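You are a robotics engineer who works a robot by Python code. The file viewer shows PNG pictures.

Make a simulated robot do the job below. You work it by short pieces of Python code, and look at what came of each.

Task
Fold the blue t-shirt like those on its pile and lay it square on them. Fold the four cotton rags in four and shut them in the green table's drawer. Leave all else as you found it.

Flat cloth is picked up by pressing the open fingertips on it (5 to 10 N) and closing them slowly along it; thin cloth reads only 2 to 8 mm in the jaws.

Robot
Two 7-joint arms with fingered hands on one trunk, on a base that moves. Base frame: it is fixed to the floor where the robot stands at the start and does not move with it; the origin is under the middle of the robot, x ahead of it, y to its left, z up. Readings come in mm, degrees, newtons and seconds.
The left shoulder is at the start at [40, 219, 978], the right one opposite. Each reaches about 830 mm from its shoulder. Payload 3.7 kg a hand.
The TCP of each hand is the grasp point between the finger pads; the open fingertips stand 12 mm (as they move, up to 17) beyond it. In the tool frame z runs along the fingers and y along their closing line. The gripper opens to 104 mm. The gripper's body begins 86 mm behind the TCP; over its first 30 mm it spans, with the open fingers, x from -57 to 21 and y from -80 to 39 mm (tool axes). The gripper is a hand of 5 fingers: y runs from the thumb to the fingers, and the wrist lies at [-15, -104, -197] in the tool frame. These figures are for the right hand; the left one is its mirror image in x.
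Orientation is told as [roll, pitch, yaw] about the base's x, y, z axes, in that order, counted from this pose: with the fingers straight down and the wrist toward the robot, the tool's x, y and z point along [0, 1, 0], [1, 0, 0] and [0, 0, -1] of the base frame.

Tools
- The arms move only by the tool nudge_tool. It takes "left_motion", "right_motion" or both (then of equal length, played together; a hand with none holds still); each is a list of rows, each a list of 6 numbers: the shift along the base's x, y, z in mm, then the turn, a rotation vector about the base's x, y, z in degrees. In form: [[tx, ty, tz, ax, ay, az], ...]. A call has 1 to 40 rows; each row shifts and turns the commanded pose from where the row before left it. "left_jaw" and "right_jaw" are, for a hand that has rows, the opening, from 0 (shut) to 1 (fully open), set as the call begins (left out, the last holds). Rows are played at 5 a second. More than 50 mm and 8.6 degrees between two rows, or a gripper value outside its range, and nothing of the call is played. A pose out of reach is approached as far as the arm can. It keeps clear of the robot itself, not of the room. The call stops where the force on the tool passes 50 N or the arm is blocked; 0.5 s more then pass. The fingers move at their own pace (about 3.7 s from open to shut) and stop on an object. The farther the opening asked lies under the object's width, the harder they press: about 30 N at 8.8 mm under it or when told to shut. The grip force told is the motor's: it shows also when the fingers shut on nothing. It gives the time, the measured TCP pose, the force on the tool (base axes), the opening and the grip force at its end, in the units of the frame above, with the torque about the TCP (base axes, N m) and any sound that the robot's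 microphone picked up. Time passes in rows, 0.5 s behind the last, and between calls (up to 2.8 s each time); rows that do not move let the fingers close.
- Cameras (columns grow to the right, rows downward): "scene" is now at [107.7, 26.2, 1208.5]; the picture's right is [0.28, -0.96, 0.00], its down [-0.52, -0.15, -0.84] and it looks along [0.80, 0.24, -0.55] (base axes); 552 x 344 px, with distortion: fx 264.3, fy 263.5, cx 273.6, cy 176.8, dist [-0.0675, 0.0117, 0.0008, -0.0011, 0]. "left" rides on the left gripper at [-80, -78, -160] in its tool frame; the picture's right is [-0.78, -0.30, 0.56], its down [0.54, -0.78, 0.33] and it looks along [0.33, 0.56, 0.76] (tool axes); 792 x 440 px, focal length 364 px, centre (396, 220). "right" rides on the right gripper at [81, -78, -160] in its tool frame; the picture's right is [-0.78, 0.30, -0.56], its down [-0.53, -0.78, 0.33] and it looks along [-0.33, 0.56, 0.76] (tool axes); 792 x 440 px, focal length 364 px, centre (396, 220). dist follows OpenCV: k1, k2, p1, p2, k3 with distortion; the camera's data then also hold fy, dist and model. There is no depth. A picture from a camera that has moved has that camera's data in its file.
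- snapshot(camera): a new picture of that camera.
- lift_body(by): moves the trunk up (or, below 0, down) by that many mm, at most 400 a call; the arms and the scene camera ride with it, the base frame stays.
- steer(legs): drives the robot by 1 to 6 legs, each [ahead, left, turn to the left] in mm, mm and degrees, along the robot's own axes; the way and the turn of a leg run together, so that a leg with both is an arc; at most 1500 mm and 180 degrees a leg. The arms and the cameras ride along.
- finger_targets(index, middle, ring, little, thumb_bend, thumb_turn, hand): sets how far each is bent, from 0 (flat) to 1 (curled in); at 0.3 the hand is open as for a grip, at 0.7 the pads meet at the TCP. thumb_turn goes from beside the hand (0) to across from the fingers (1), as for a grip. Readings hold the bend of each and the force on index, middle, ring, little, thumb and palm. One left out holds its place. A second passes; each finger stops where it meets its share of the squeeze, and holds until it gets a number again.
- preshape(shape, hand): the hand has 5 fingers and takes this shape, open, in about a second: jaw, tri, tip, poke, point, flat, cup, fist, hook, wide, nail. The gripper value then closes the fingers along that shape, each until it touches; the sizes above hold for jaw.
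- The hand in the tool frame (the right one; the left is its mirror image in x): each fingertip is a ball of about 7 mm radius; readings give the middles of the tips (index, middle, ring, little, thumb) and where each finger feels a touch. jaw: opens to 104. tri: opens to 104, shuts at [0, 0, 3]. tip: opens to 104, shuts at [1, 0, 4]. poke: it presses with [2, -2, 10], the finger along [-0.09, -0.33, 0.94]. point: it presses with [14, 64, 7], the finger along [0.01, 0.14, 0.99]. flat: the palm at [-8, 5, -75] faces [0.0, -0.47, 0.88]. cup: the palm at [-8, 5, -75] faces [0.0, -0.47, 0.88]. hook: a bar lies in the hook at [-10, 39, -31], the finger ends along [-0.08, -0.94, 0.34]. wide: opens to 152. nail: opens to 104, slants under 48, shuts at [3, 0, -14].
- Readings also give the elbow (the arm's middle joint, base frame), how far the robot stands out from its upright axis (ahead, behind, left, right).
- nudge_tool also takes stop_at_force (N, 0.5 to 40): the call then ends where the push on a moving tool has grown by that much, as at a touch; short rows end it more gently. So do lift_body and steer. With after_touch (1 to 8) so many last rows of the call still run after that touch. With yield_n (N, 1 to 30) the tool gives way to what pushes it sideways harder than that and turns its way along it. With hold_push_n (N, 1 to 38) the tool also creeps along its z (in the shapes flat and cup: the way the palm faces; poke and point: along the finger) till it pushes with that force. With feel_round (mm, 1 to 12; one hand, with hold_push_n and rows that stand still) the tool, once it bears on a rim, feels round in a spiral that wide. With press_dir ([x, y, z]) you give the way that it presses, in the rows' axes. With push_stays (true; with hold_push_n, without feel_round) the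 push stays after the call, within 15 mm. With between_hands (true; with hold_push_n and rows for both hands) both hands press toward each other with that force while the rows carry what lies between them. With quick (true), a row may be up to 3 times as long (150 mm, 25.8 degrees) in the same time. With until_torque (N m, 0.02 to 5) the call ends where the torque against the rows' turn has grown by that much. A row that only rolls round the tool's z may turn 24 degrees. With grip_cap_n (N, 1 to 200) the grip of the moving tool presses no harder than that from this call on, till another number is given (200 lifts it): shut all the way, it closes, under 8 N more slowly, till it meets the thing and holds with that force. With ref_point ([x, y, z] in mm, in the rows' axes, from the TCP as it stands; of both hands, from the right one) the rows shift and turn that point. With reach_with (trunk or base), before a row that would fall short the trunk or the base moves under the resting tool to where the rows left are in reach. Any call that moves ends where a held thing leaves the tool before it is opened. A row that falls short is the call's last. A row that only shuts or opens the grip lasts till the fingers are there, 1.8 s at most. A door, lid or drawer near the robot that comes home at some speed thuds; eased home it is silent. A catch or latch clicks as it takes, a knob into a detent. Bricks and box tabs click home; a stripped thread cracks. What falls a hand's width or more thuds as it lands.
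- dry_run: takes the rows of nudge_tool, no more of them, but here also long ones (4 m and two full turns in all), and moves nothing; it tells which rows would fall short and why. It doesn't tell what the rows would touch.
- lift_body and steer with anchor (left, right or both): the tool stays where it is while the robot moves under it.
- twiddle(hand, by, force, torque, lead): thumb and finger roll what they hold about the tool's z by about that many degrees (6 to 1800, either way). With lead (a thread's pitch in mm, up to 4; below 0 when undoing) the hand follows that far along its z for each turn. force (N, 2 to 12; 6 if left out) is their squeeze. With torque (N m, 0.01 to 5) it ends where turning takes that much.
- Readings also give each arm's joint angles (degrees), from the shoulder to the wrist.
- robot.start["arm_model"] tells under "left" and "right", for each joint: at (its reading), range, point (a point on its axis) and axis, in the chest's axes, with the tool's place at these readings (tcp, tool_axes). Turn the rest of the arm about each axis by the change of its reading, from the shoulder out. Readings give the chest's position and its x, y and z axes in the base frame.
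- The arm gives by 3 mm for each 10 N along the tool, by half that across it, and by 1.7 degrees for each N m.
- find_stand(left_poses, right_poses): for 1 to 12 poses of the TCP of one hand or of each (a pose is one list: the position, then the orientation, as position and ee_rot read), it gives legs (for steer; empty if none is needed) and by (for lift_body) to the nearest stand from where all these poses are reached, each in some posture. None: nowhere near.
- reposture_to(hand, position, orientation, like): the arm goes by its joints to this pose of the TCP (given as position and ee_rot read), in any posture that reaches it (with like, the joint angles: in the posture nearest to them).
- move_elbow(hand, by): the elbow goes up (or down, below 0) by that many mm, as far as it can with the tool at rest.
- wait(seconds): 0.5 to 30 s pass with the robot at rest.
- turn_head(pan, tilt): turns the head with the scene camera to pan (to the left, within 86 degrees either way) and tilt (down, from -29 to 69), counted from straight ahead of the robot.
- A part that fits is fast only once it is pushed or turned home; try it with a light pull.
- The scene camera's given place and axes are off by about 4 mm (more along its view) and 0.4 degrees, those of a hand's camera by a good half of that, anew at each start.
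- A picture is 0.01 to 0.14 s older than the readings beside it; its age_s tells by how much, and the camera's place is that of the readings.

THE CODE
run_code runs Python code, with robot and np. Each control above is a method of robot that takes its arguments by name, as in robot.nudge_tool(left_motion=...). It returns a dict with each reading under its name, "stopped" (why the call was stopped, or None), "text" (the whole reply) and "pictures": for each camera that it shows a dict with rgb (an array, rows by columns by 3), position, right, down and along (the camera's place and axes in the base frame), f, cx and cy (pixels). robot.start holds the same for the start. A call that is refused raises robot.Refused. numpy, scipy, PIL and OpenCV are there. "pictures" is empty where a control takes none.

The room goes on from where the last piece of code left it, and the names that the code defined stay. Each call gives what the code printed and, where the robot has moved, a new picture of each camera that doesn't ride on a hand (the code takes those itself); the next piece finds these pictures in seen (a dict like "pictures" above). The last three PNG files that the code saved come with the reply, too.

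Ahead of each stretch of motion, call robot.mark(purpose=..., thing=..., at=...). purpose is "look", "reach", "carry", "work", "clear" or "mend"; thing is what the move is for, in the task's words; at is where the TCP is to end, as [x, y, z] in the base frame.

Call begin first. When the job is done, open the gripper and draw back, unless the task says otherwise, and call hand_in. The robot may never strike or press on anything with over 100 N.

Request:
begin()

```text
The code runs in /workdir/runs/start0.
t: 0.0
left_position: [460.4, 293.1, 868.2]
left_ee_rot: [0.0, -0.2, -0.2]
left_ft_force: [0.0, 0.0, 0.0]
left_torque: [0.0, 0.0, 0.0]
left_width: 103.6
left_grasp_force: 0.1
left_shape: jaw
left_bend: [0.3, 0.3, 0.3, 0.3, 0.3, 0.97]
left_finger forces: [0.0, 0.1, 0.1, 0.0, 0.1, 0.1]
left_fingertips: [[-5.2, 58.7, 2.9], [11.3, 58.9, 3.9], [28.8, 60.4, -0.5], [43.2, 56.9, -19.0], [0.4, -59.0, 1.4]]
left_joint angles: [58.9, 61.0, -32.7, 120.5, 62.9, -96.7, 42.2]
left_elbow: [188.1, 490.9, 908.0]
right_position: [460.6, -170.7, 854.6]
right_ee_rot: [0.3, -0.4, 0.1]
right_ft_force: [0.0, 0.0, 0.0]
right_torque: [0.0, 0.0, 0.0]
right_width: 103.6
right_grasp_force: 0.0
right_shape: jaw
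right_bend: [0.3, 0.3, 0.3, 0.3, 0.3, 0.97]
right_finger forces: [0.0, 0.1, 0.1, 0.0, 0.0, 0.0]
right_fingertips: [[6.0, 58.1, 3.3], [-11.5, 58.6, 3.6], [-27.4, 58.6, -0.4], [-43.3, 56.6, -19.6], [-0.6, -58.5, 2.0]]
right_joint angles: [72.7, 45.6, -53.4, 123.7, -123.8, 102.1, -117.7]
right_elbow: [266.0, -433.9, 920.0]
trunk travel left (down, up): [-215.0, 257.0]
robot x, y, heading: [-1.4, -2.5, -0.2]
stands out: [540.0, 430.0, 570.0, 510.0]
chest position: [0.9, 0.2, 977.4]
chest axes: [[1.0, 0.0, -0.0011], [0.0, 1.0, -0.0005], [0.0011, 0.0005, 1.0]]
head pan, tilt: [16.5, 33.0]
at 0 s; pictures: scene
```

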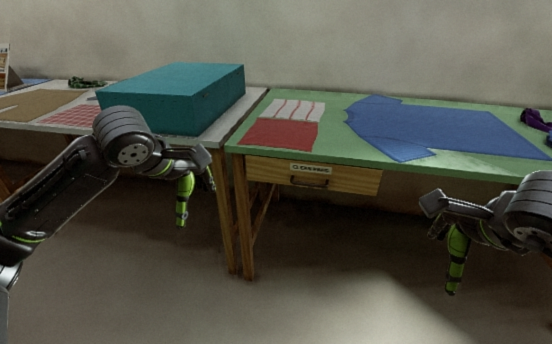

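```python
import json
def show(d,depth=0):
    for k,v in d.items():
        if isinstance(v,dict):
            print(' '*depth,k); show(v,depth+2)
        elif isinstance(v,np.ndarray): print(' '*depth,k,v.shape if v.size>20 else v)
        else: print(' '*depth,k,str(v)[:600])
show(robot.start)
print([m for m in dir(robot) if not m.startswith('_')])
from PIL import Image
im=robot.start['pictures']['scene']['rgb']
Image.fromarray(im).resize((552*3,344*3),Image.LANCZOS).save('a.png')
```

```text
stopped None
 text t: 0.0
left_position: [460.4, 293.1, 868.2]
left_ee_rot: [0.0, -0.2, -0.2]
left_ft_force: [0.0, 0.0, 0.0]
left_torque: [0.0, 0.0, 0.0]
left_width: 103.6
left_grasp_force: 0.1
left_shape: jaw
left_bend: [0.3, 0.3, 0.3, 0.3, 0.3, 0.97]
left_finger forces: [0.0, 0.1, 0.1, 0.0, 0.1, 0.1]
left_fingertips: [[-5.2, 58.7, 2.9], [11.3, 58.9, 3.9], [28.8, 60.4, -0.5], [43.2, 56.9, -19.0], [0.4, -59.0, 1.4]]
left_joint angles: [58.9, 61.0, -32.7, 120.5, 62.9, -96.7, 42.2]
left_elbow: [188.1, 490.9, 908.0]
right_position: [460.6, -170.7, 854.6]
right_ee_rot: [0.3, -0.4, 0.1]
right_ft_force: [0.0, 0.0, 0.0
 t 0.0
 left_position [460.4, 293.1, 868.2]
 left_ee_rot [0.0, -0.2, -0.2]
 left_ft_force [0.0, 0.0, 0.0]
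 left_torque [0.0, 0.0, 0.0]
 left_width 103.6
 left_grasp_force 0.1
 left_shape jaw
 left_bend [0.3, 0.3, 0.3, 0.3, 0.3, 0.97]
 left_finger forces [0.0, 0.1, 0.1, 0.0, 0.1, 0.1]
 left_fingertips [[-5.2, 58.7, 2.9], [11.3, 58.9, 3.9], [28.8, 60.4, -0.5], [43.2, 56.9, -19.0], [0.4, -59.0, 1.4]]
 left_joint angles [58.9, 61.0, -32.7, 120.5, 62.9, -96.7, 42.2]
 left_elbow [188.1, 490.9, 908.0]
 right_position [460.6, -170.7, 854.6]
 right_ee_rot [0.3, -0.4, 0.1]
 right_ft_force [0.0, 0.0, 0.0]
 right_torque [0.0, 0.0, 0.0]
 right_width 103.6
 right_grasp_force 0.0
 right_shape jaw
 right_bend [0.3, 0.3, 0.3, 0.3, 0.3, 0.97]
 right_finger forces [0.0, 0.1, 0.1, 0.0, 0.0, 0.0]
 right_fingertips [[6.0, 58.1, 3.3], [-11.5, 58.6, 3.6], [-27.4, 58.6, -0.4], [-43.3, 56.6, -19.6], [-0.6, -58.5, 2.0]]
 right_joint angles [72.7, 45.6, -53.4, 123.7, -123.8, 102.1, -117.7]
 right_elbow [266.0, -433.9, 920.0]
 trunk travel left (down, up) [-215.0, 257.0]
 robot x, y, heading [-1.4, -2.5, -0.2]
 stands out [540.0, 430.0, 570.0, 510.0]
 chest position [0.9, 0.2, 977.4]
 chest axes [[1.0, 0.0, -0.0011], [0.0, 1.0, -0.0005], [0.0011, 0.0005, 1.0]]
 head pan, tilt [16.5, 33.0]
 pictures
   scene
     position [ 107.7   26.2 1208.5]
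     right [ 2.836e-01 -9.590e-01  2.000e-04]
     down [-0.5238 -0.155  -0.8376]
     along [ 0.8033  0.2374 -0.5463]
     f 264.3
     cx 273.6
     cy 176.8
     fy 263.5
     dist [-0.0675  0.0117  0.0008 -0.0011  0.    ]
     model radial
     age_s 0.016
     rgb (344, 552, 3)
   right
     position [ 381.2  -92.  1013.6]
     right [ 0.2923 -0.7791  0.5546]
     down [-0.775  -0.5327 -0.34  ]
     along [ 0.5603 -0.3305 -0.7595]
     f 364.2
     cx 396.0
     cy 220.0
     age_s 0.043
     rgb (440, 792, 3)
   left
     position [ 380.9  212.7 1026.6]
     right [-0.2984 -0.7742 -0.5582]
     down [-0.773   0.5391 -0.3346]
     along [ 0.5599  0.3316 -0.7593]
     f 364.2
     cx 396.0
     cy 220.0
     age_s 0.043
     rgb (440, 792, 3)
 arm_model
   left
     at [58.9, 61.04, -32.67, 120.52, 62.91, -96.67, 42.21]
     range [[-66.0, 170.0], [-23.0, 147.0], [-147.0, 147.0], [2.0, 144.0], [-164.0, 164.0], [-115.0, 115.0], [-172.0, 172.0]]
     point [[38.9, 150.1, 0.7], [38.9, 218.6, 0.7], [78.4, 301.9, -23.0], [187.3, 491.0, -68.8], [250.9, 440.6, -17.8], [352.8, 307.3, 89.3], [386.2, 307.2, 45.6]]
     axis [[0.0, -1.0, -0.0005], [0.5157, -0.0004, 0.8568], [-0.4149, -0.8751, 0.2493], [0.3526, -0.4072, -0.8425], [-0.5118, 0.6698, -0.5379], [-0.5369, -0.7382, -0.4084], [-0.6066, 0.0014, 0.795]]
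     slides [False, False, False, False, False, False, False]
     tcp [458.4, 292.1, -107.3]
     tool_axes [[0.0038, 1.0, 0.0011], [1.0, -0.0038, 0.0061], [0.0061, 0.0011, -1.0]]
   right
     at [72.68, 45.58, -53.37, 123.69, -123.76, 102.11, -117.71]
     range [[-66.0, 170.0], [-23.0, 147.0], [-147.0, 147.0], [2.0, 144.0], [-164.0, 164.0], [-115.0, 115.0], [-172.0, 172.0]]
     point [[38.9, -151.1, 0.6], [38.9, -219.6, 0.5], [102.5, -287.6, -19.3], [265.4, -434.9, -57.5], [306.3, -359.7, -14.5], [352.5, -187.8, 74.7], [386.0, -187.5, 31.1]]
     axis [[0.0, -1.0, -0.0005], [-0.2967, 0.0005, -0.955], [0.6684, -0.7141, -0.2081], [-0.1687, -0.4181, 0.8926], [0.2319, 0.8633, 0.4482], [-0.7027, 0.4673, -0.5366], [0.6091, 0.0052, -0.7931]]
     slides [False, False, False, False, False, False, False]
     tcp [458.7, -171.6, -121.5]
     tool_axes [[-0.0011, 1.0, 0.0056], [1.0, 0.0011, 0.0091], [0.0091, 0.0056, -0.9999]]
['Refused', 'start']
at 0 s; pictures: a.png
```

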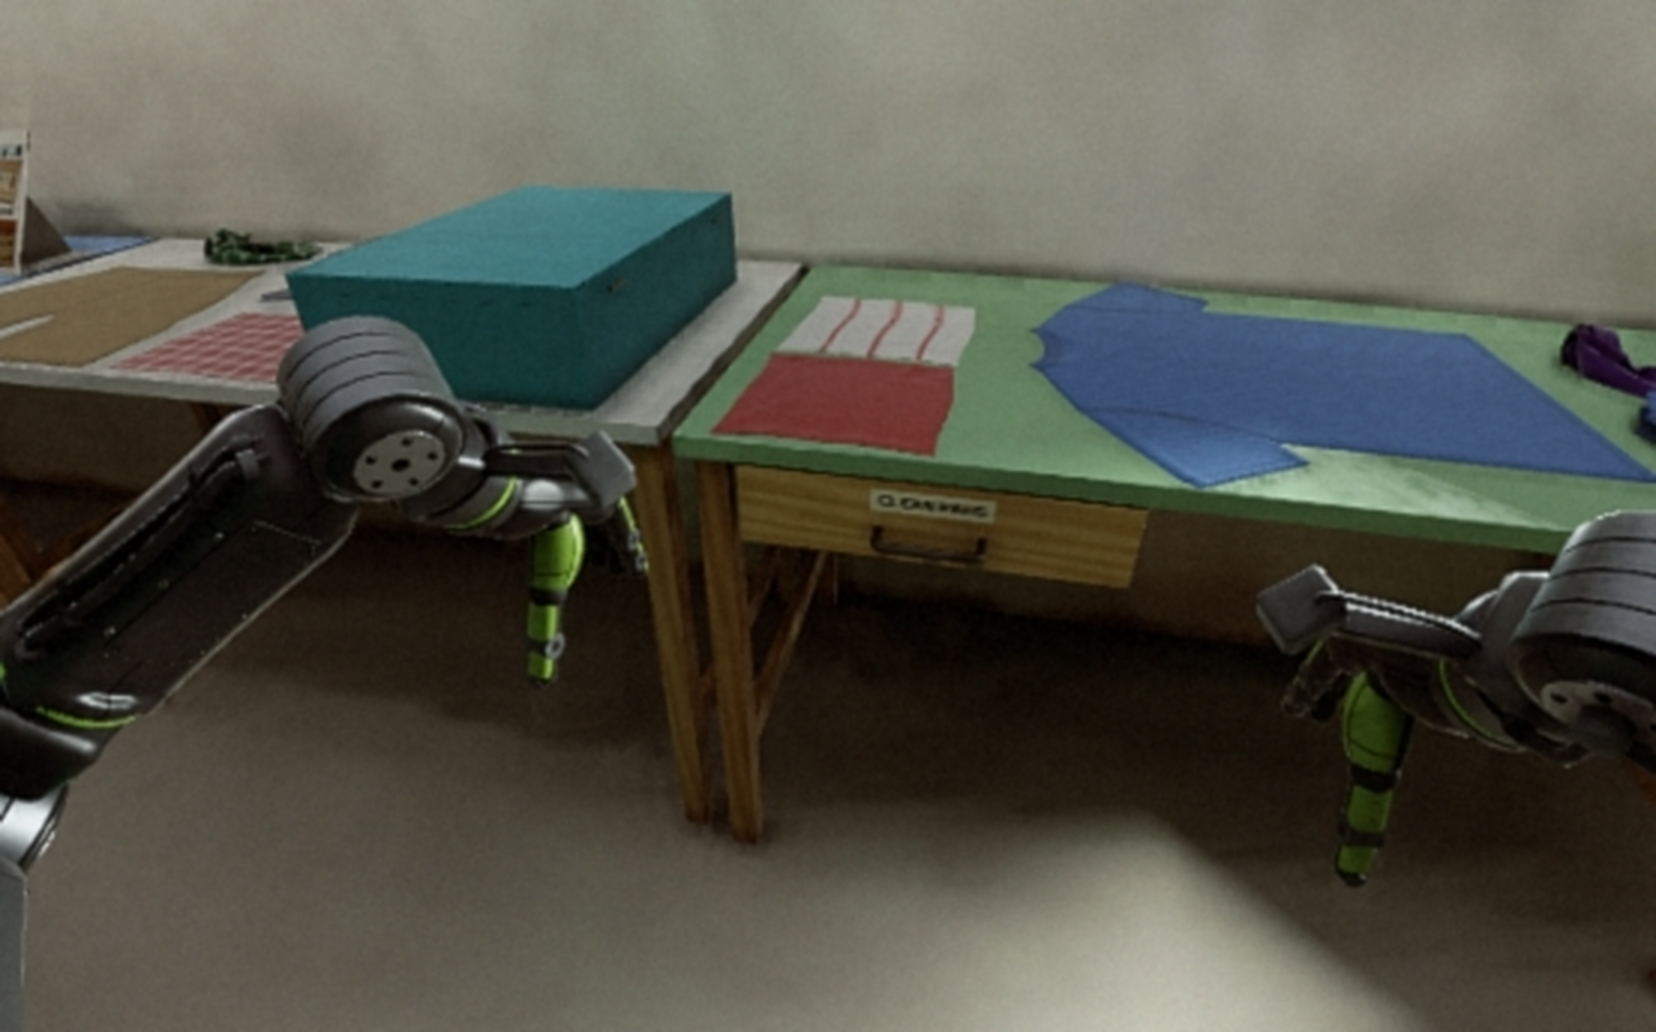

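```python
import cv2, pickle
PICS={}
def keep(name,p):
    PICS[name]=p
    return p
def big(p,fn='a.png',s=3,box=None):
    im=Image.fromarray(p['rgb'])
    if box: im=im.crop(box)
    im.resize((int(im.width*s),int(im.height*s)),Image.LANCZOS).save(fn)
keep('s0',robot.start['pictures']['scene'])
keep('l0',robot.start['pictures']['left']);keep('r0',robot.start['pictures']['right'])
robot.mark(purpose='look',thing='the pile of t-shirts and the rags',at=[460,-171,855])
r=robot.turn_head(pan=-25,tilt=25); print(r['text'][-300:])
keep('s1',r['pictures']['scene']); big(PICS['s1'],'a.png')
r=robot.turn_head(pan=52,tilt=22)
keep('s2',r['pictures']['scene']); big(PICS['s2'],'b.png')
```

```text
t_elbow: [267.0, -434.0, 920.0]
trunk travel left (down, up): [-215.0, 257.0]
robot x, y, heading: [-1.4, -2.5, -0.2]
stands out: [540.0, 430.0, 570.0, 510.0]
chest position: [0.9, 0.2, 977.4]
chest axes: [[1.0, 0.0, -0.0011], [0.0, 1.0, -0.0005], [0.0011, 0.0005, 1.0]]
head pan, tilt: [-25.1, 25.1]
Traceback (most recent call last):
  File "code2", line 15, in <module>
    keep('s1',r['pictures']['scene']); big(PICS['s1'],'a.png')
              ~~~~~~~~~~~~~^^^^^^^^^
KeyError: 'scene'
at 1 s; pictures: scene
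```

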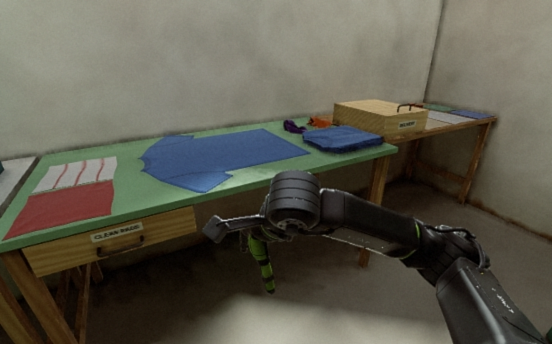

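```python
keep('s1',seen['scene']); big(PICS['s1'],'a.png')
r=robot.turn_head(pan=52,tilt=22)
def snap(c='scene',name=None):
    r=robot.snapshot(camera=c)
    p=r['pictures'][c]
    if name: PICS[name]=p
    return p
snap('scene','s2'); big(PICS['s2'],'b.png')
```

```text
at 3 s; pictures: scene, a.png, b.png
```

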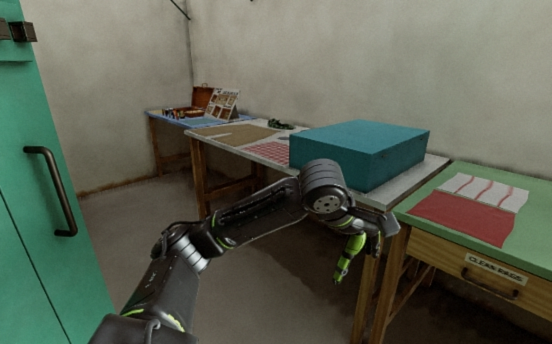

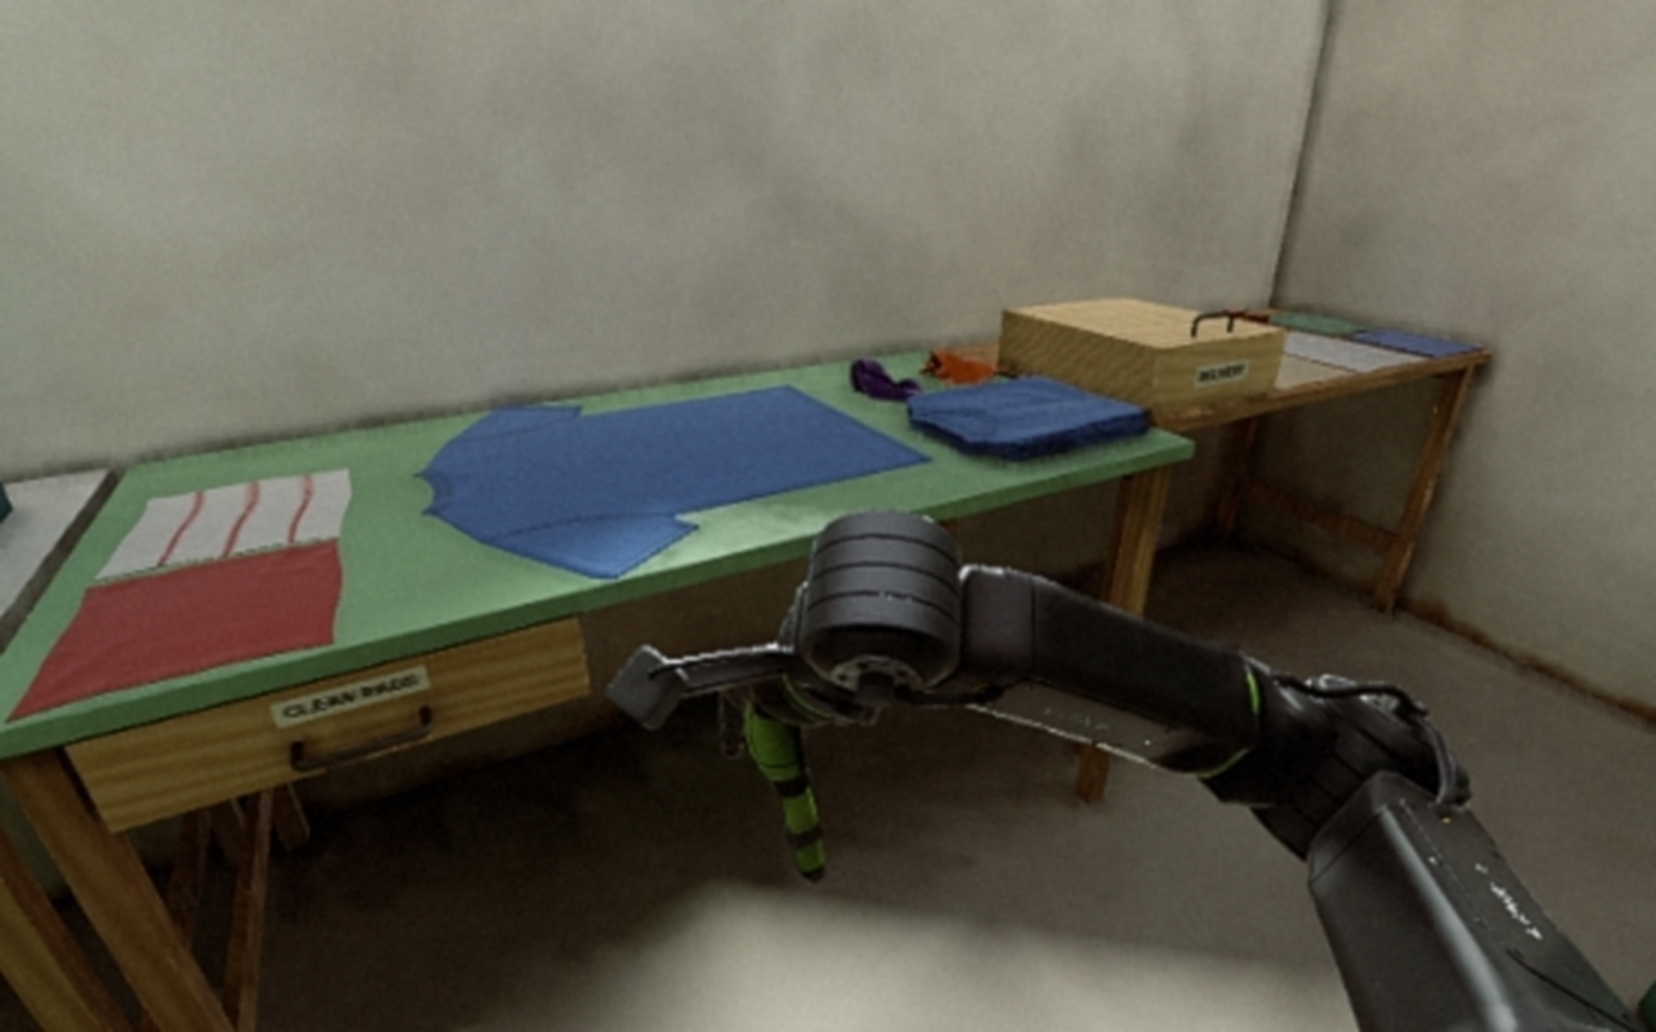

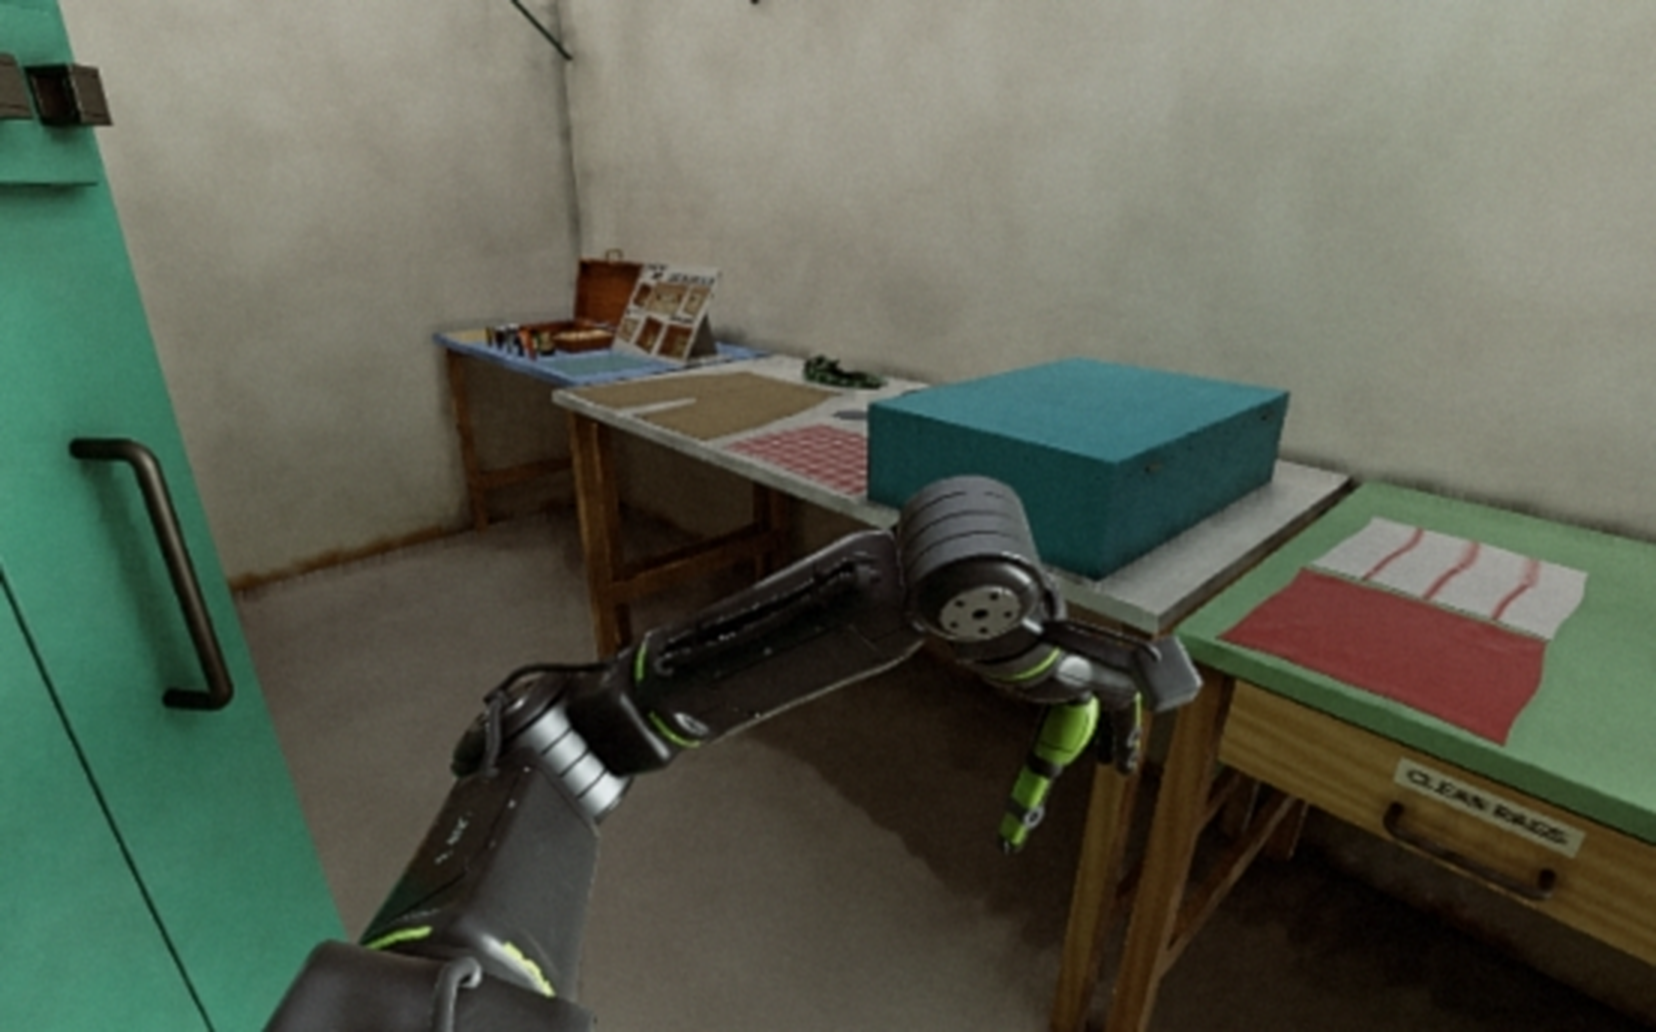

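```python
def Kd(p):
    K=np.array([[p['f'],0,p['cx']],[0,p.get('fy',p['f']),p['cy']],[0,0,1.]])
    d=np.array(p.get('dist',np.zeros(5)),float)
    return K,d
def Rm(p):
    R=np.array([p['right'],p['down'],p['along']],float).T
    U,S,Vt=np.linalg.svd(R); return U@Vt
def ray(p,u,v):
    K,d=Kd(p)
    x=cv2.undistortPoints(np.array([[[u,v]]],float),K,d)[0,0]
    r=Rm(p)@np.array([x[0],x[1],1.]); return r/np.linalg.norm(r)
def onz(p,u,v,z):
    r=ray(p,u,v); o=np.array(p['position'],float); return o+r*(z-o[2])/r[2]
def onx(p,u,v,x):
    r=ray(p,u,v); o=np.array(p['position'],float); return o+r*(x-o[0])/r[0]
def proj(p,P):
    P=np.atleast_2d(np.array(P,float)); K,d=Kd(p)
    c=(P-np.array(p['position']))@Rm(p)
    z=np.where(c[:,2]>1,c[:,2],np.nan)
    x=c[:,0]/z;y=c[:,1]/z;r2=x*x+y*y
    r2=np.where(r2<2.6,r2,np.nan)
    k=1+d[0]*r2+d[1]*r2*r2+d[4]*r2**3
    xd=x*k+2*d[2]*x*y+d[3]*(r2+2*x*x); yd=y*k+d[2]*(r2+2*y*y)+2*d[3]*x*y
    return np.stack([K[0,0]*xd+K[0,2],K[1,1]*yd+K[1,2]],1)
def tri(obs):
    A=np.zeros((3,3));b=np.zeros(3)
    for p,u,v in obs:
        r=ray(p,u,v);M=np.eye(3)-np.outer(r,r);A+=M;b+=M@np.array(p['position'])
    X=np.linalg.solve(A,b)
    return X,[np.round(proj(p,X)[0]-[u,v],1) for p,u,v in obs]
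def ortho(p,xr,yr,z,s=1.0,fn=None,grid=100,gain=1.0,marks=None):
    # picture up = +x, right = -y ; s px per mm
    xs=np.arange(xr[1],xr[0],-1/s); ys=np.arange(yr[1],yr[0],-1/s)
    X,Y=np.meshgrid(xs,ys,indexing='ij')
    uv=proj(p,np.stack([X.ravel(),Y.ravel(),np.full(X.size,z)],1)); uv=np.nan_to_num(uv,nan=-100).astype(np.float32).reshape(X.shape+(2,))
    o=cv2.remap(p['rgb'],uv[...,0],uv[...,1],cv2.INTER_CUBIC)
    if gain!=1: o=np.clip(o.astype(float)*gain,0,255).astype(np.uint8)
    if fn:
        g=o.copy()
        if grid:
            ov=g.copy()
            for x in np.arange(np.ceil(xr[0]/grid)*grid,xr[1]+1,grid):
                r=int(round((xr[1]-x)*s)); cv2.line(ov,(0,r),(g.shape[1],r),(255,255,0),1)
            for y in np.arange(np.ceil(yr[0]/grid)*grid,yr[1]+1,grid):
                c=int(round((yr[1]-y)*s)); cv2.line(ov,(c,0),(c,g.shape[0]),(255,255,0),1)
            g=cv2.addWeighted(ov,0.3,g,0.7,0)
            for x in np.arange(np.ceil(xr[0]/grid)*grid,xr[1]+1,grid):
                r=int(round((xr[1]-x)*s)); cv2.putText(g,str(int(x)),(2,r-2),0,0.45,(255,255,0),1)
            for y in np.arange(np.ceil(yr[0]/grid)*grid,yr[1]+1,grid):
                c=int(round((yr[1]-y)*s)); cv2.putText(g,str(int(y)),(c+2,12),0,0.45,(255,255,0),1)
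        if marks is not None:
            for m in marks:
                cv2.circle(g,(int(round((yr[1]-m[1])*s)),int(round((xr[1]-m[0])*s))),4,(255,0,255),1)
        Image.fromarray(g).save(fn)
    return o
s0,s1,s2=PICS['s0'],PICS['s1'],PICS['s2']
f=onz(s0,748/3,842/3,0);print('leg foot',f)
print(onx(s0,675/3,433/3,f[0]-40), onx(s0,715/3,462/3,f[0]))
f2=onz(s1,1090/3,802/3,0);print(f2, onx(s1,1192/3,441/3,f2[0]-40))
Image.fromarray(np.vstack([PICS['l0']['rgb'],PICS['r0']['rgb']])).save('c.png')
```

```text
leg foot [888.67609077 389.50064835   0.        ]
[848.67609077 419.88675041 806.33226681] [888.67609077 391.24716946 752.22577305]
[  995.38941158 -1085.71354751     0.        ] [  955.38941158 -1112.19651453   810.9128533 ]
at 3 s; pictures: c.png
```

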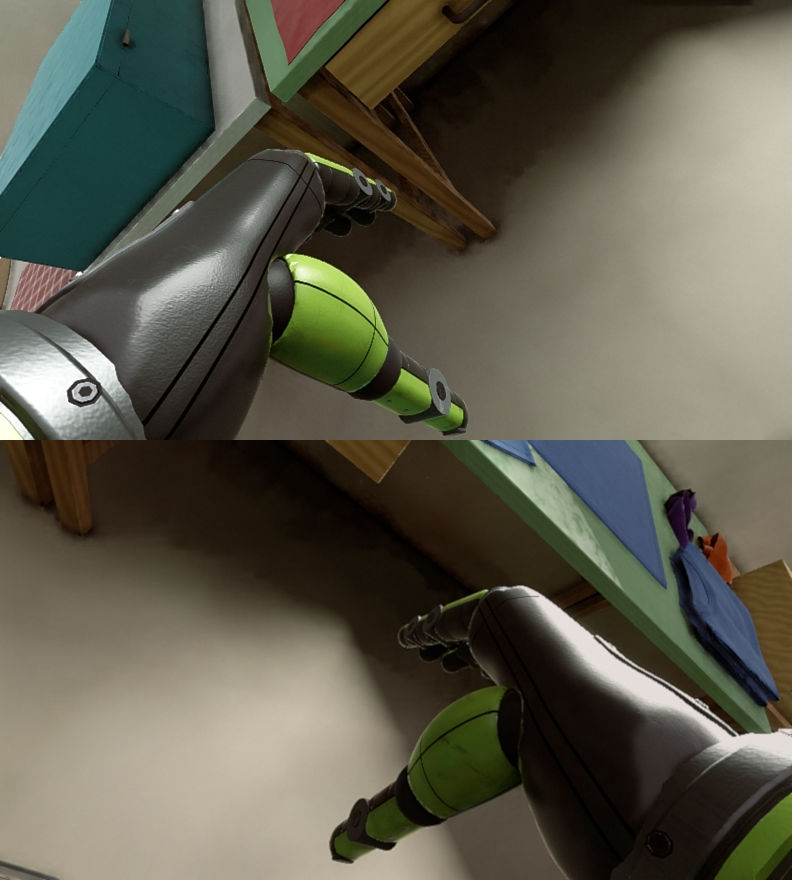

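```python
l0,r0=PICS['l0'],PICS['r0']
print(tri([(s0,675/3,433/3),(l0,272,91),(s2,1172/3,631/3)]))
print(tri([(s0,712/3,431/3),(l0,289,63),(s2,1221/3,638/3),(s1,6/3,722/3)]))
print(tri([(s1,931/3,459/3),(r0,666,587-440)]))
print(tri([(s1,699/3,526/3),(r0,534,463-440),(s0,1309/3,464/3)]))
a=ortho(s1,(700,1900),(-2700,600),820,0.5,'a.png')
a=ortho(s2,(500,1700),(-300,2900),820,0.5,'b.png')
```

```text
(array([847.47207099, 421.06663973, 803.15157032]), [array([-0.4,  0.9]), array([-4.1,  2.6]), array([2.5, 0.3])])
(array([847.17753477, 371.75723928, 813.25036596]), [array([0.3, 0.8]), array([-2.6,  1.4]), array([1.2, 1.2]), array([-1.3, -1.2])])
(array([1048.58338805, -664.27251923,  814.19370304]), [array([0.2, 0.2]), array([ 0.3, -0.7])])
(array([ 960.24856828, -272.19289906,  817.53754167]), [array([-1. ,  0.1]), array([-0.7,  1.5]), array([ 1.1, -0.3])])
at 3 s; pictures: a.png, b.png
```

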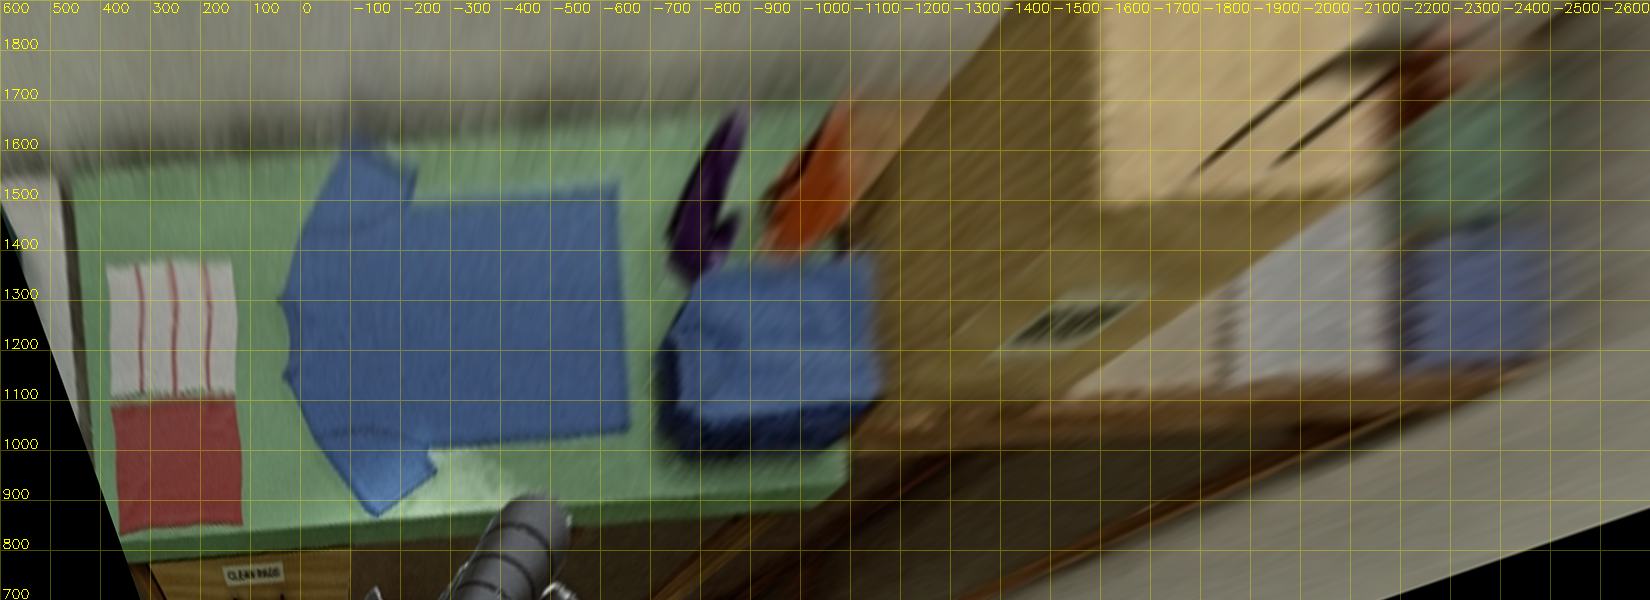

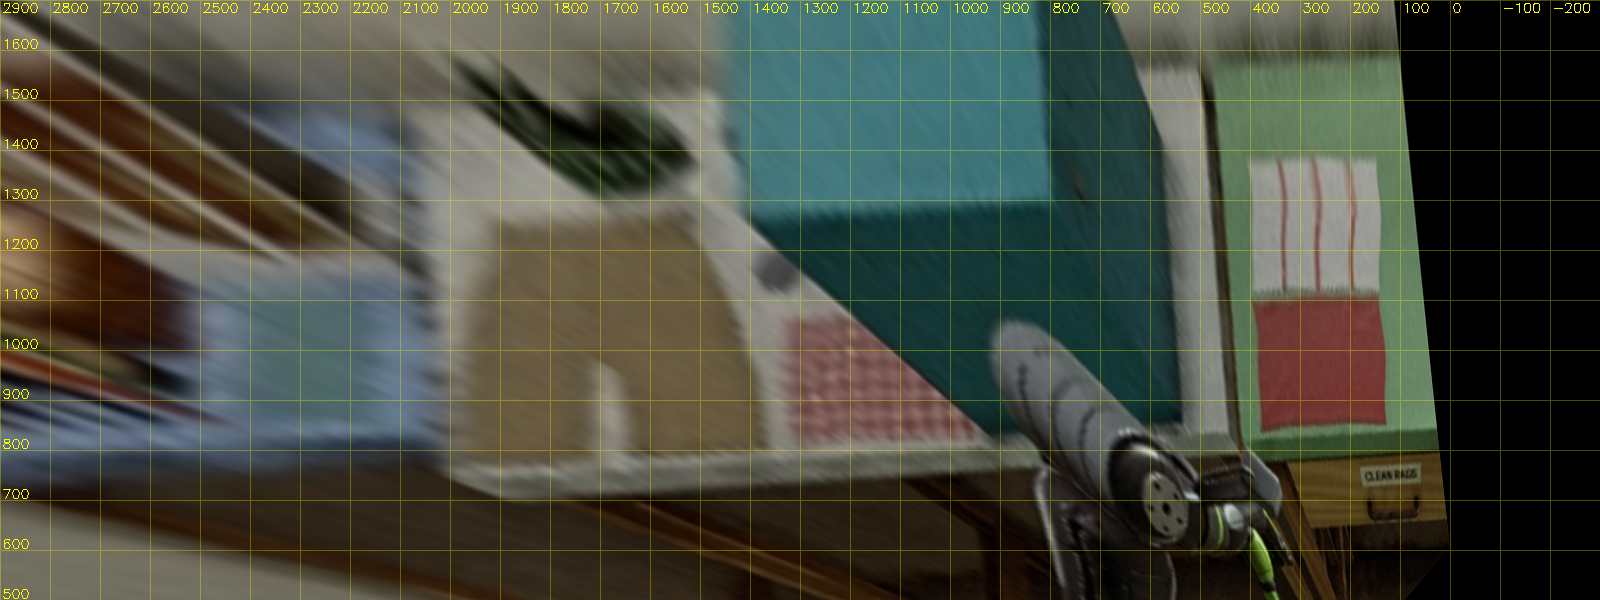

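```python
robot.mark(purpose='look',thing='the way along the tables',at=[460,-171,855])
r=robot.turn_head(pan=0,tilt=69); snap('scene','s3'); big(PICS['s3'],'a.png',2)
r=robot.turn_head(pan=-75,tilt=25); snap('scene','s4'); big(PICS['s4'],'b.png',3)
```

```text
at 7 s; pictures: scene, a.png, b.png
```

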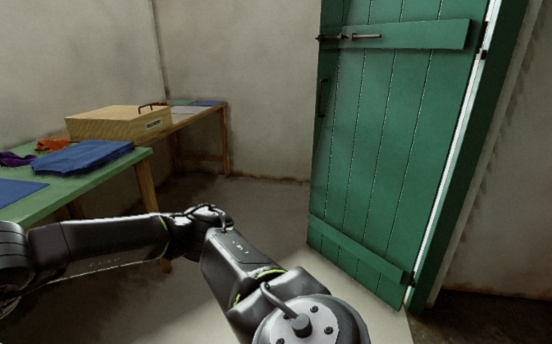

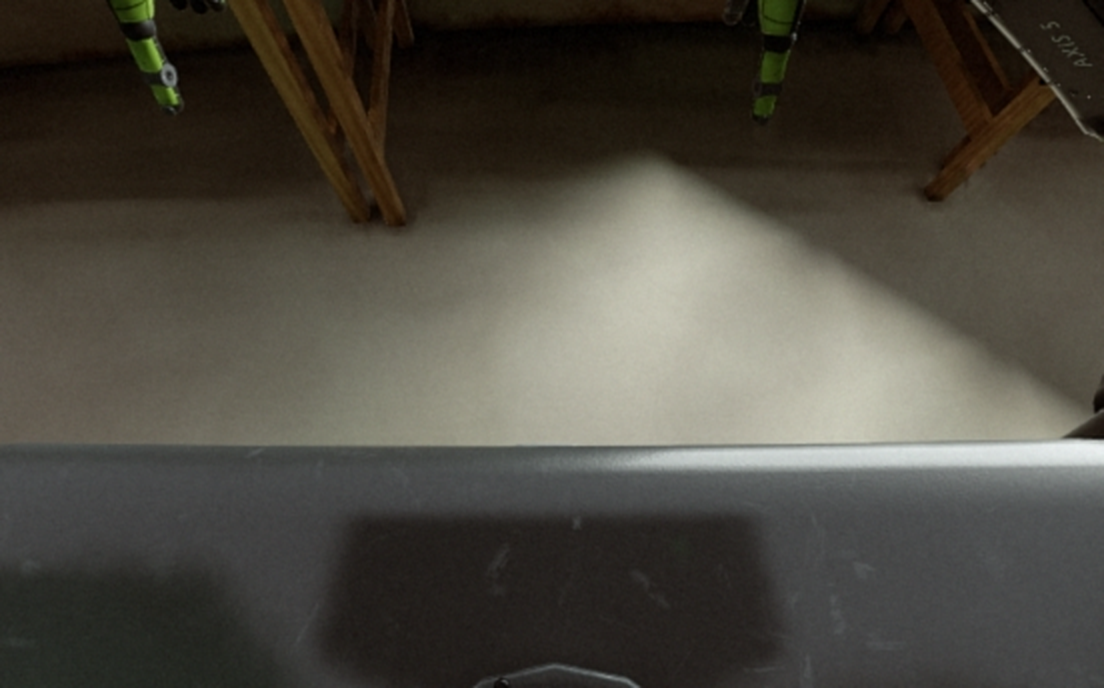

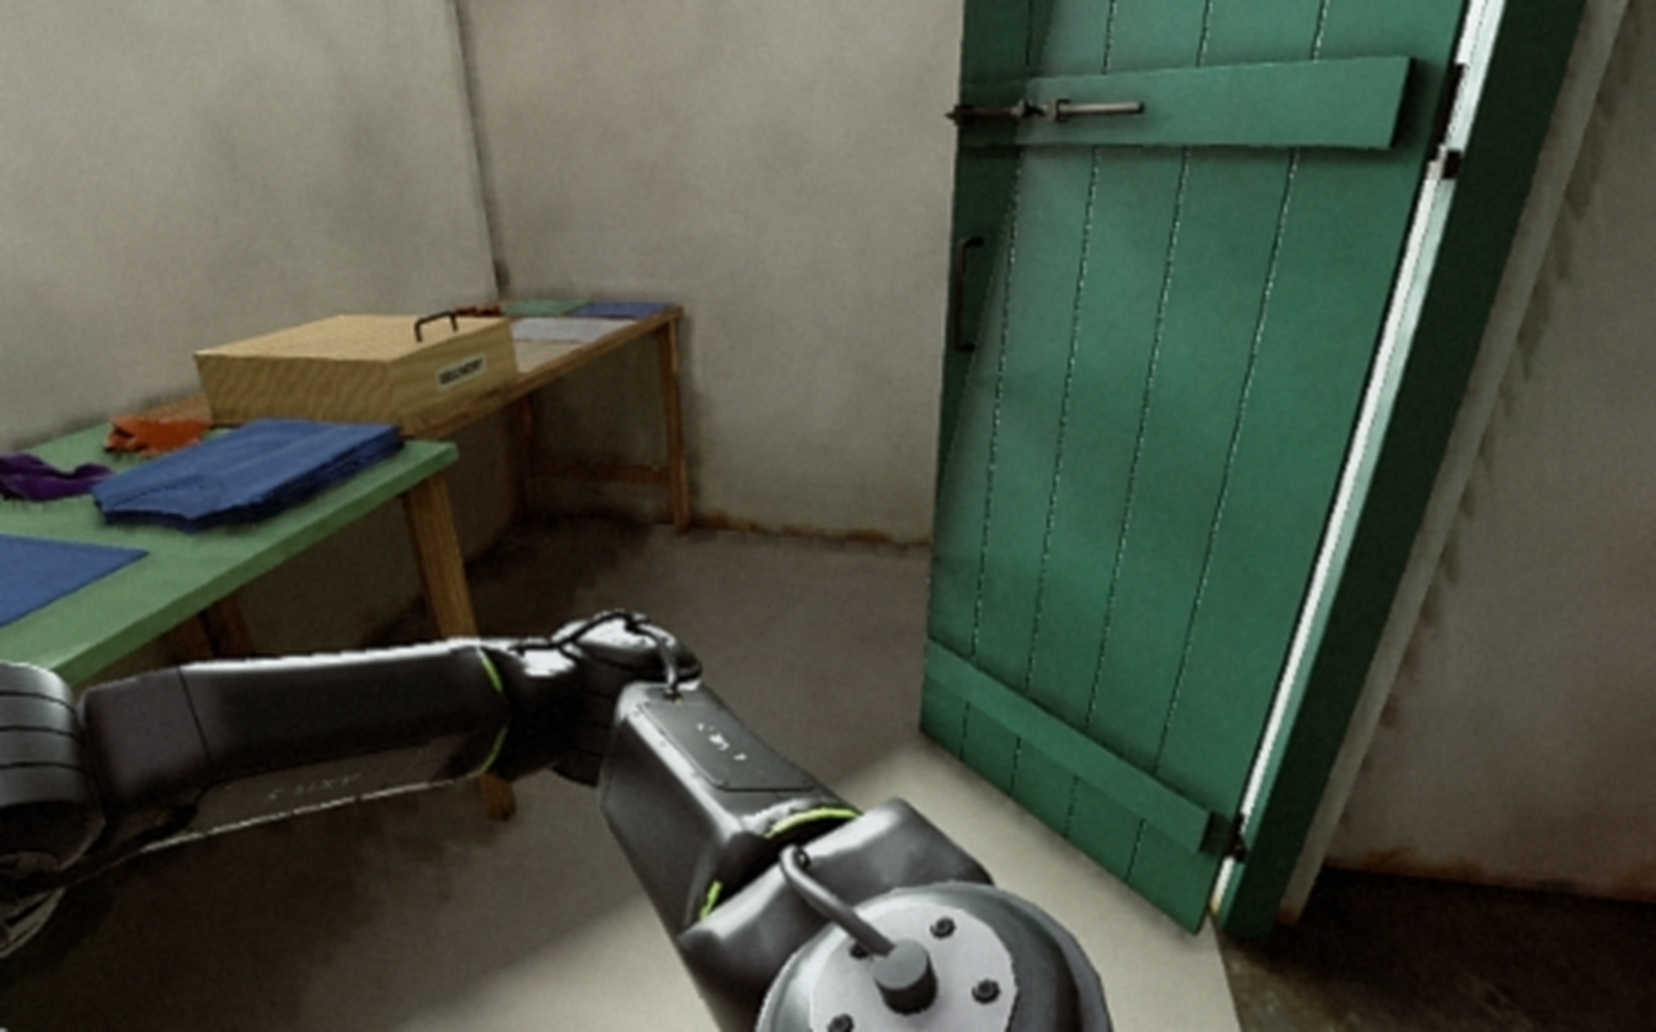

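```python
s3,s4=PICS['s3'],PICS['s4']
for n,(u,v) in dict(door_tip=(920,730),door_hinge=(1200,935),wall=(925,547),leg=(683,532),leg2=(500,820),wallback=(1330,868),wallback2=(1650,900)).items():
    print(n,onz(s4,u/3,v/3,0).round())
for n,(u,v) in dict(l1=(360,222),l2=(397,225),l3=(932,200),wall=(600,25)).items():
    print(n,onz(s3,u/2,v/2,0).round())
print(s3['position'],s3['along'], ray(s3,276,222))
print('left door', [ray(s2,u/3,v/3) for u,v in [(345,940),(60,0)]], s2['position'])
ortho(s4,(700,1900),(-2800,-400),820,0.6,'a.png')
big(s4,'b.png',8,(0,90,240,190))
print(tri([(s1,1490/3,355/3),(s4,683/3,308/3)]))
```

```text
door_tip [  207. -1598.     0.]
door_hinge [ -362. -1160.     0.]
wall [  340. -2587.     0.]
leg [ 1208. -2479.     0.]
leg2 [  996. -1080.     0.]
wallback [ -636. -1378.     0.]
wallback2 [-1229. -1431.     0.]
l1 [899. 496.   0.]
l2 [888. 396.   0.]
l3 [  989. -1072.     0.]
wall [1664. -168.    0.]
[7.7500e+01 7.0000e-01 1.1613e+03] [ 3.601e-01  1.000e-04 -9.329e-01] [ 0.19694114 -0.00917897 -0.98037234]
left door [array([-0.03425916,  0.73679937, -0.67524292]), array([-0.04721815,  0.98157343,  0.1851595 ])] [  79.3   74.6 1226.3]
(array([ 1334.03240864, -2882.8847408 ,   733.76300814]), [array([ 0., -0.]), array([0., 0.])])
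at 7 s; pictures: a.png, b.png
```

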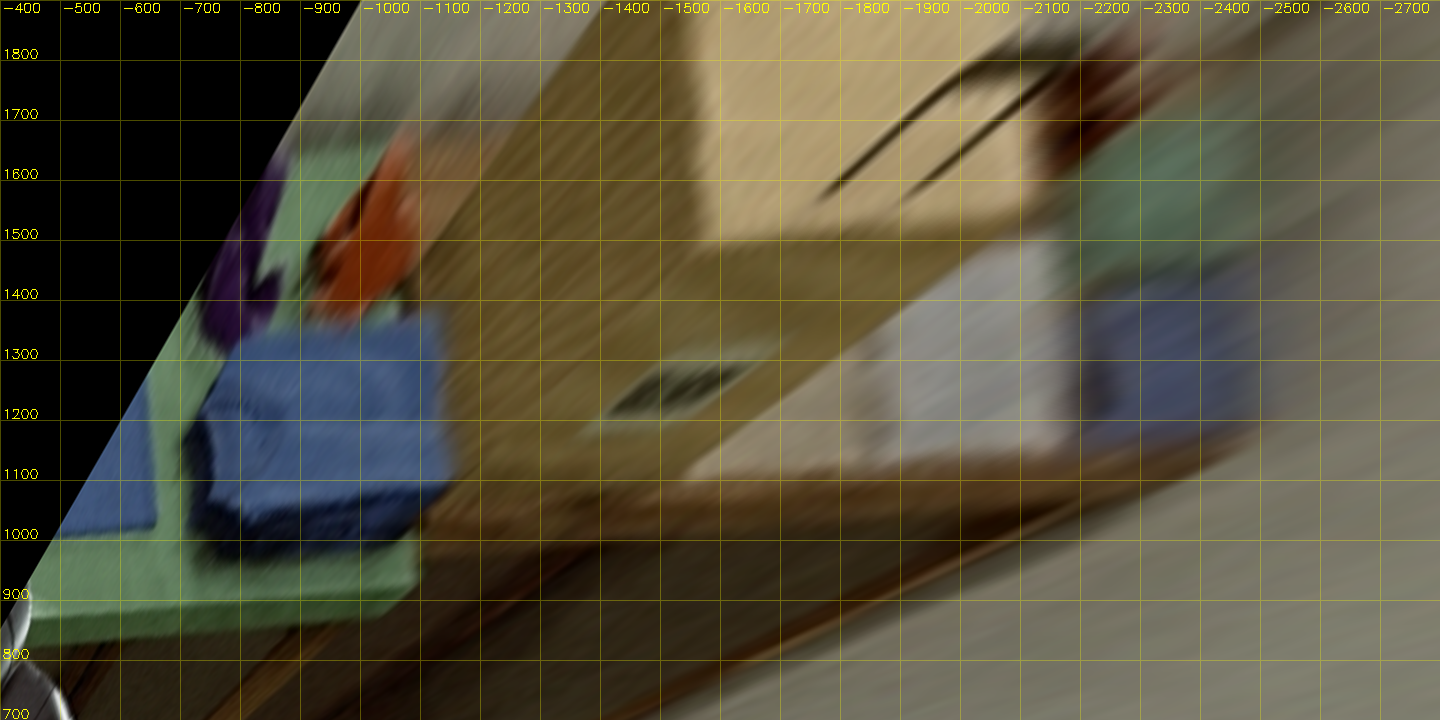

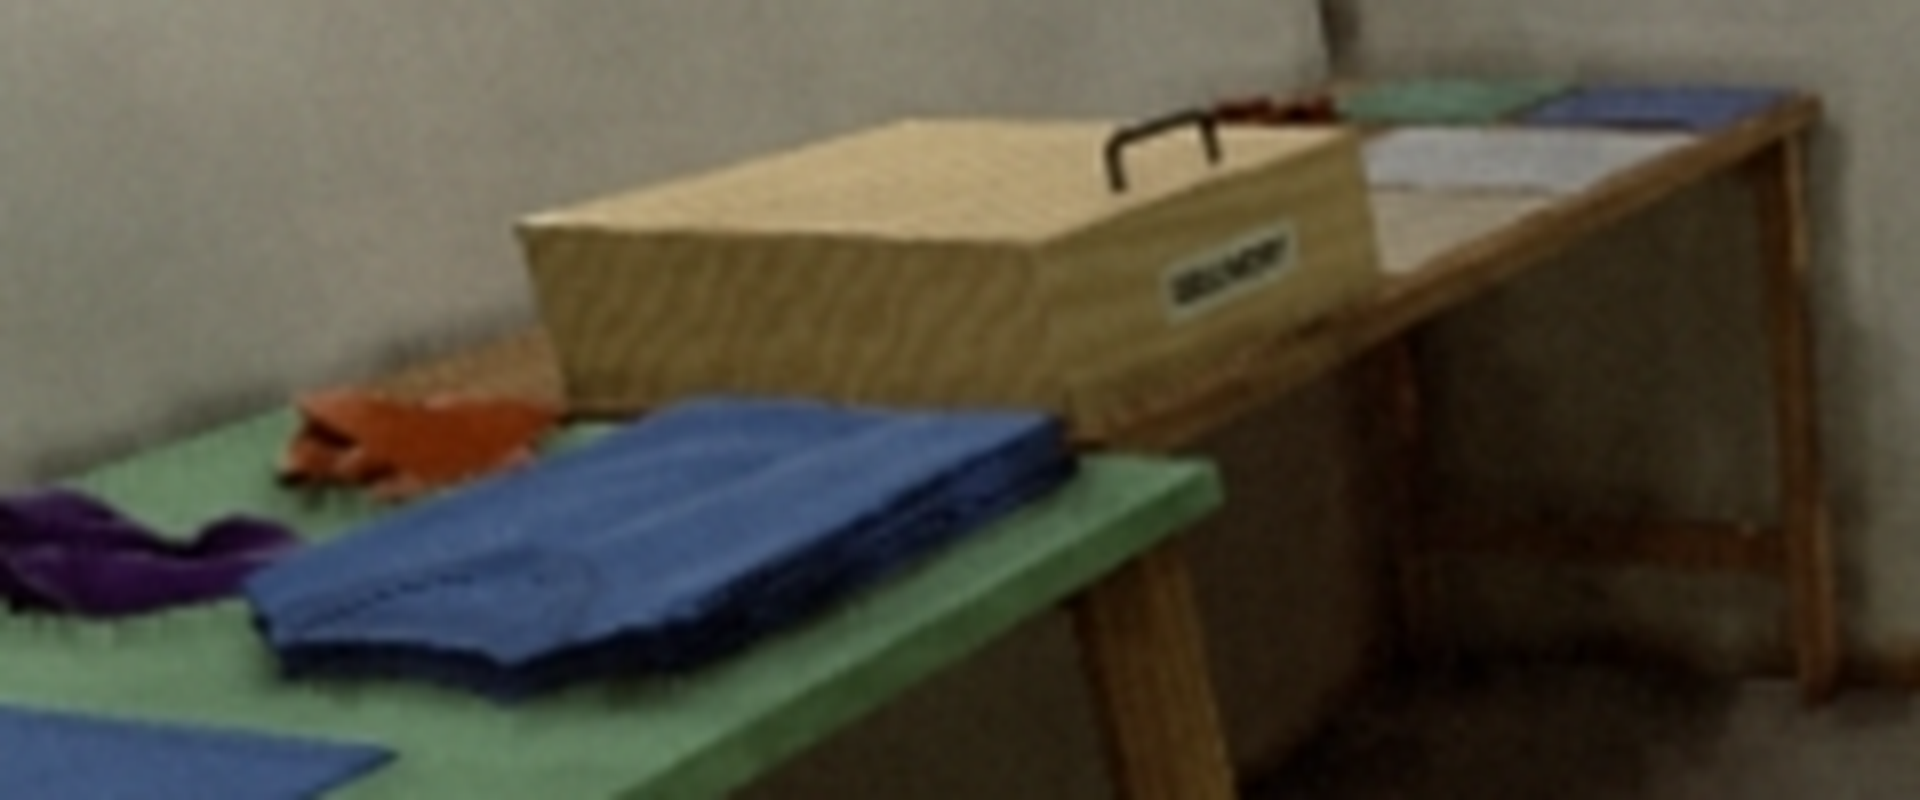

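```python
print('base bit', [onz(r0,30,436,z).round() for z in (0,200,400,600)])
def brief(r,keys=None):
    out=[]
    for k in ['t','stopped','left_position','left_ee_rot','left_ft_force','left_width','left_grasp_force','right_position','right_ee_rot','right_ft_force','right_width','right_grasp_force','robot x, y, heading','stands out','chest position','left_elbow','right_elbow']+(keys or []):
        if k in r: out.append(f"{k}: {r[k]}")
    print(' | '.join(out))
    global LAST; LAST=r
robot.mark(purpose='reach',thing='the blue t-shirt',at=[1030,-560,1075])
r=robot.lift_body(by=220); brief(r)
r=robot.steer(legs=[[560,-420,4.2]]); brief(r)
r=robot.turn_head(pan=-30,tilt=48); snap('scene','s5'); big(PICS['s5'],'a.png',3)
snap('right','r1'); big(PICS['r1'],'b.png',2)
```

```text
base bit [array([252.,  -1.,   0.]), array([278., -19., 200.]), array([303., -37., 400.]), array([329., -55., 600.])]
t: 10.1 | stopped: None | left_position: [460.5, 293.3, 1087.9] | left_ee_rot: [0.0, -0.2, -0.2] | left_ft_force: [-0.1, -0.4, 0.0] | left_width: 103.6 | left_grasp_force: 0.0 | right_position: [460.9, -171.1, 1073.8] | right_ee_rot: [0.2, -0.4, 0.1] | right_ft_force: [-0.3, -0.1, 0.3] | right_width: 103.6 | right_grasp_force: 0.0 | robot x, y, heading: [-1.4, -2.5, -0.2] | stands out: [540.0, 320.0, 570.0, 510.0] | chest position: [2.3, 0.6, 1197.8] | left_elbow: [186.8, 492.0, 1128.0] | right_elbow: [266.0, -435.1, 1139.0]
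t: 13.7 | stopped: None | left_position: [999.6, -71.6, 1088.4] | left_ee_rot: [0.1, -0.1, 4.6] | left_ft_force: [0.5, -0.5, -0.1] | left_width: 103.6 | left_grasp_force: 0.3 | right_position: [1038.6, -533.6, 1073.8] | right_ee_rot: [0.4, -0.3, 4.9] | right_ft_force: [0.6, -0.2, -0.1] | right_width: 103.6 | right_grasp_force: 0.0 | robot x, y, heading: [564.1, -403.1, 4.9] | stands out: [540.0, 320.0, 570.0, 510.0] | chest position: [569.6, -401.2, 1197.9] | left_elbow: [710.0, 106.1, 1129.0] | right_elbow: [866.0, -811.2, 1140.0]
at 15 s; pictures: scene, a.png, b.png
```

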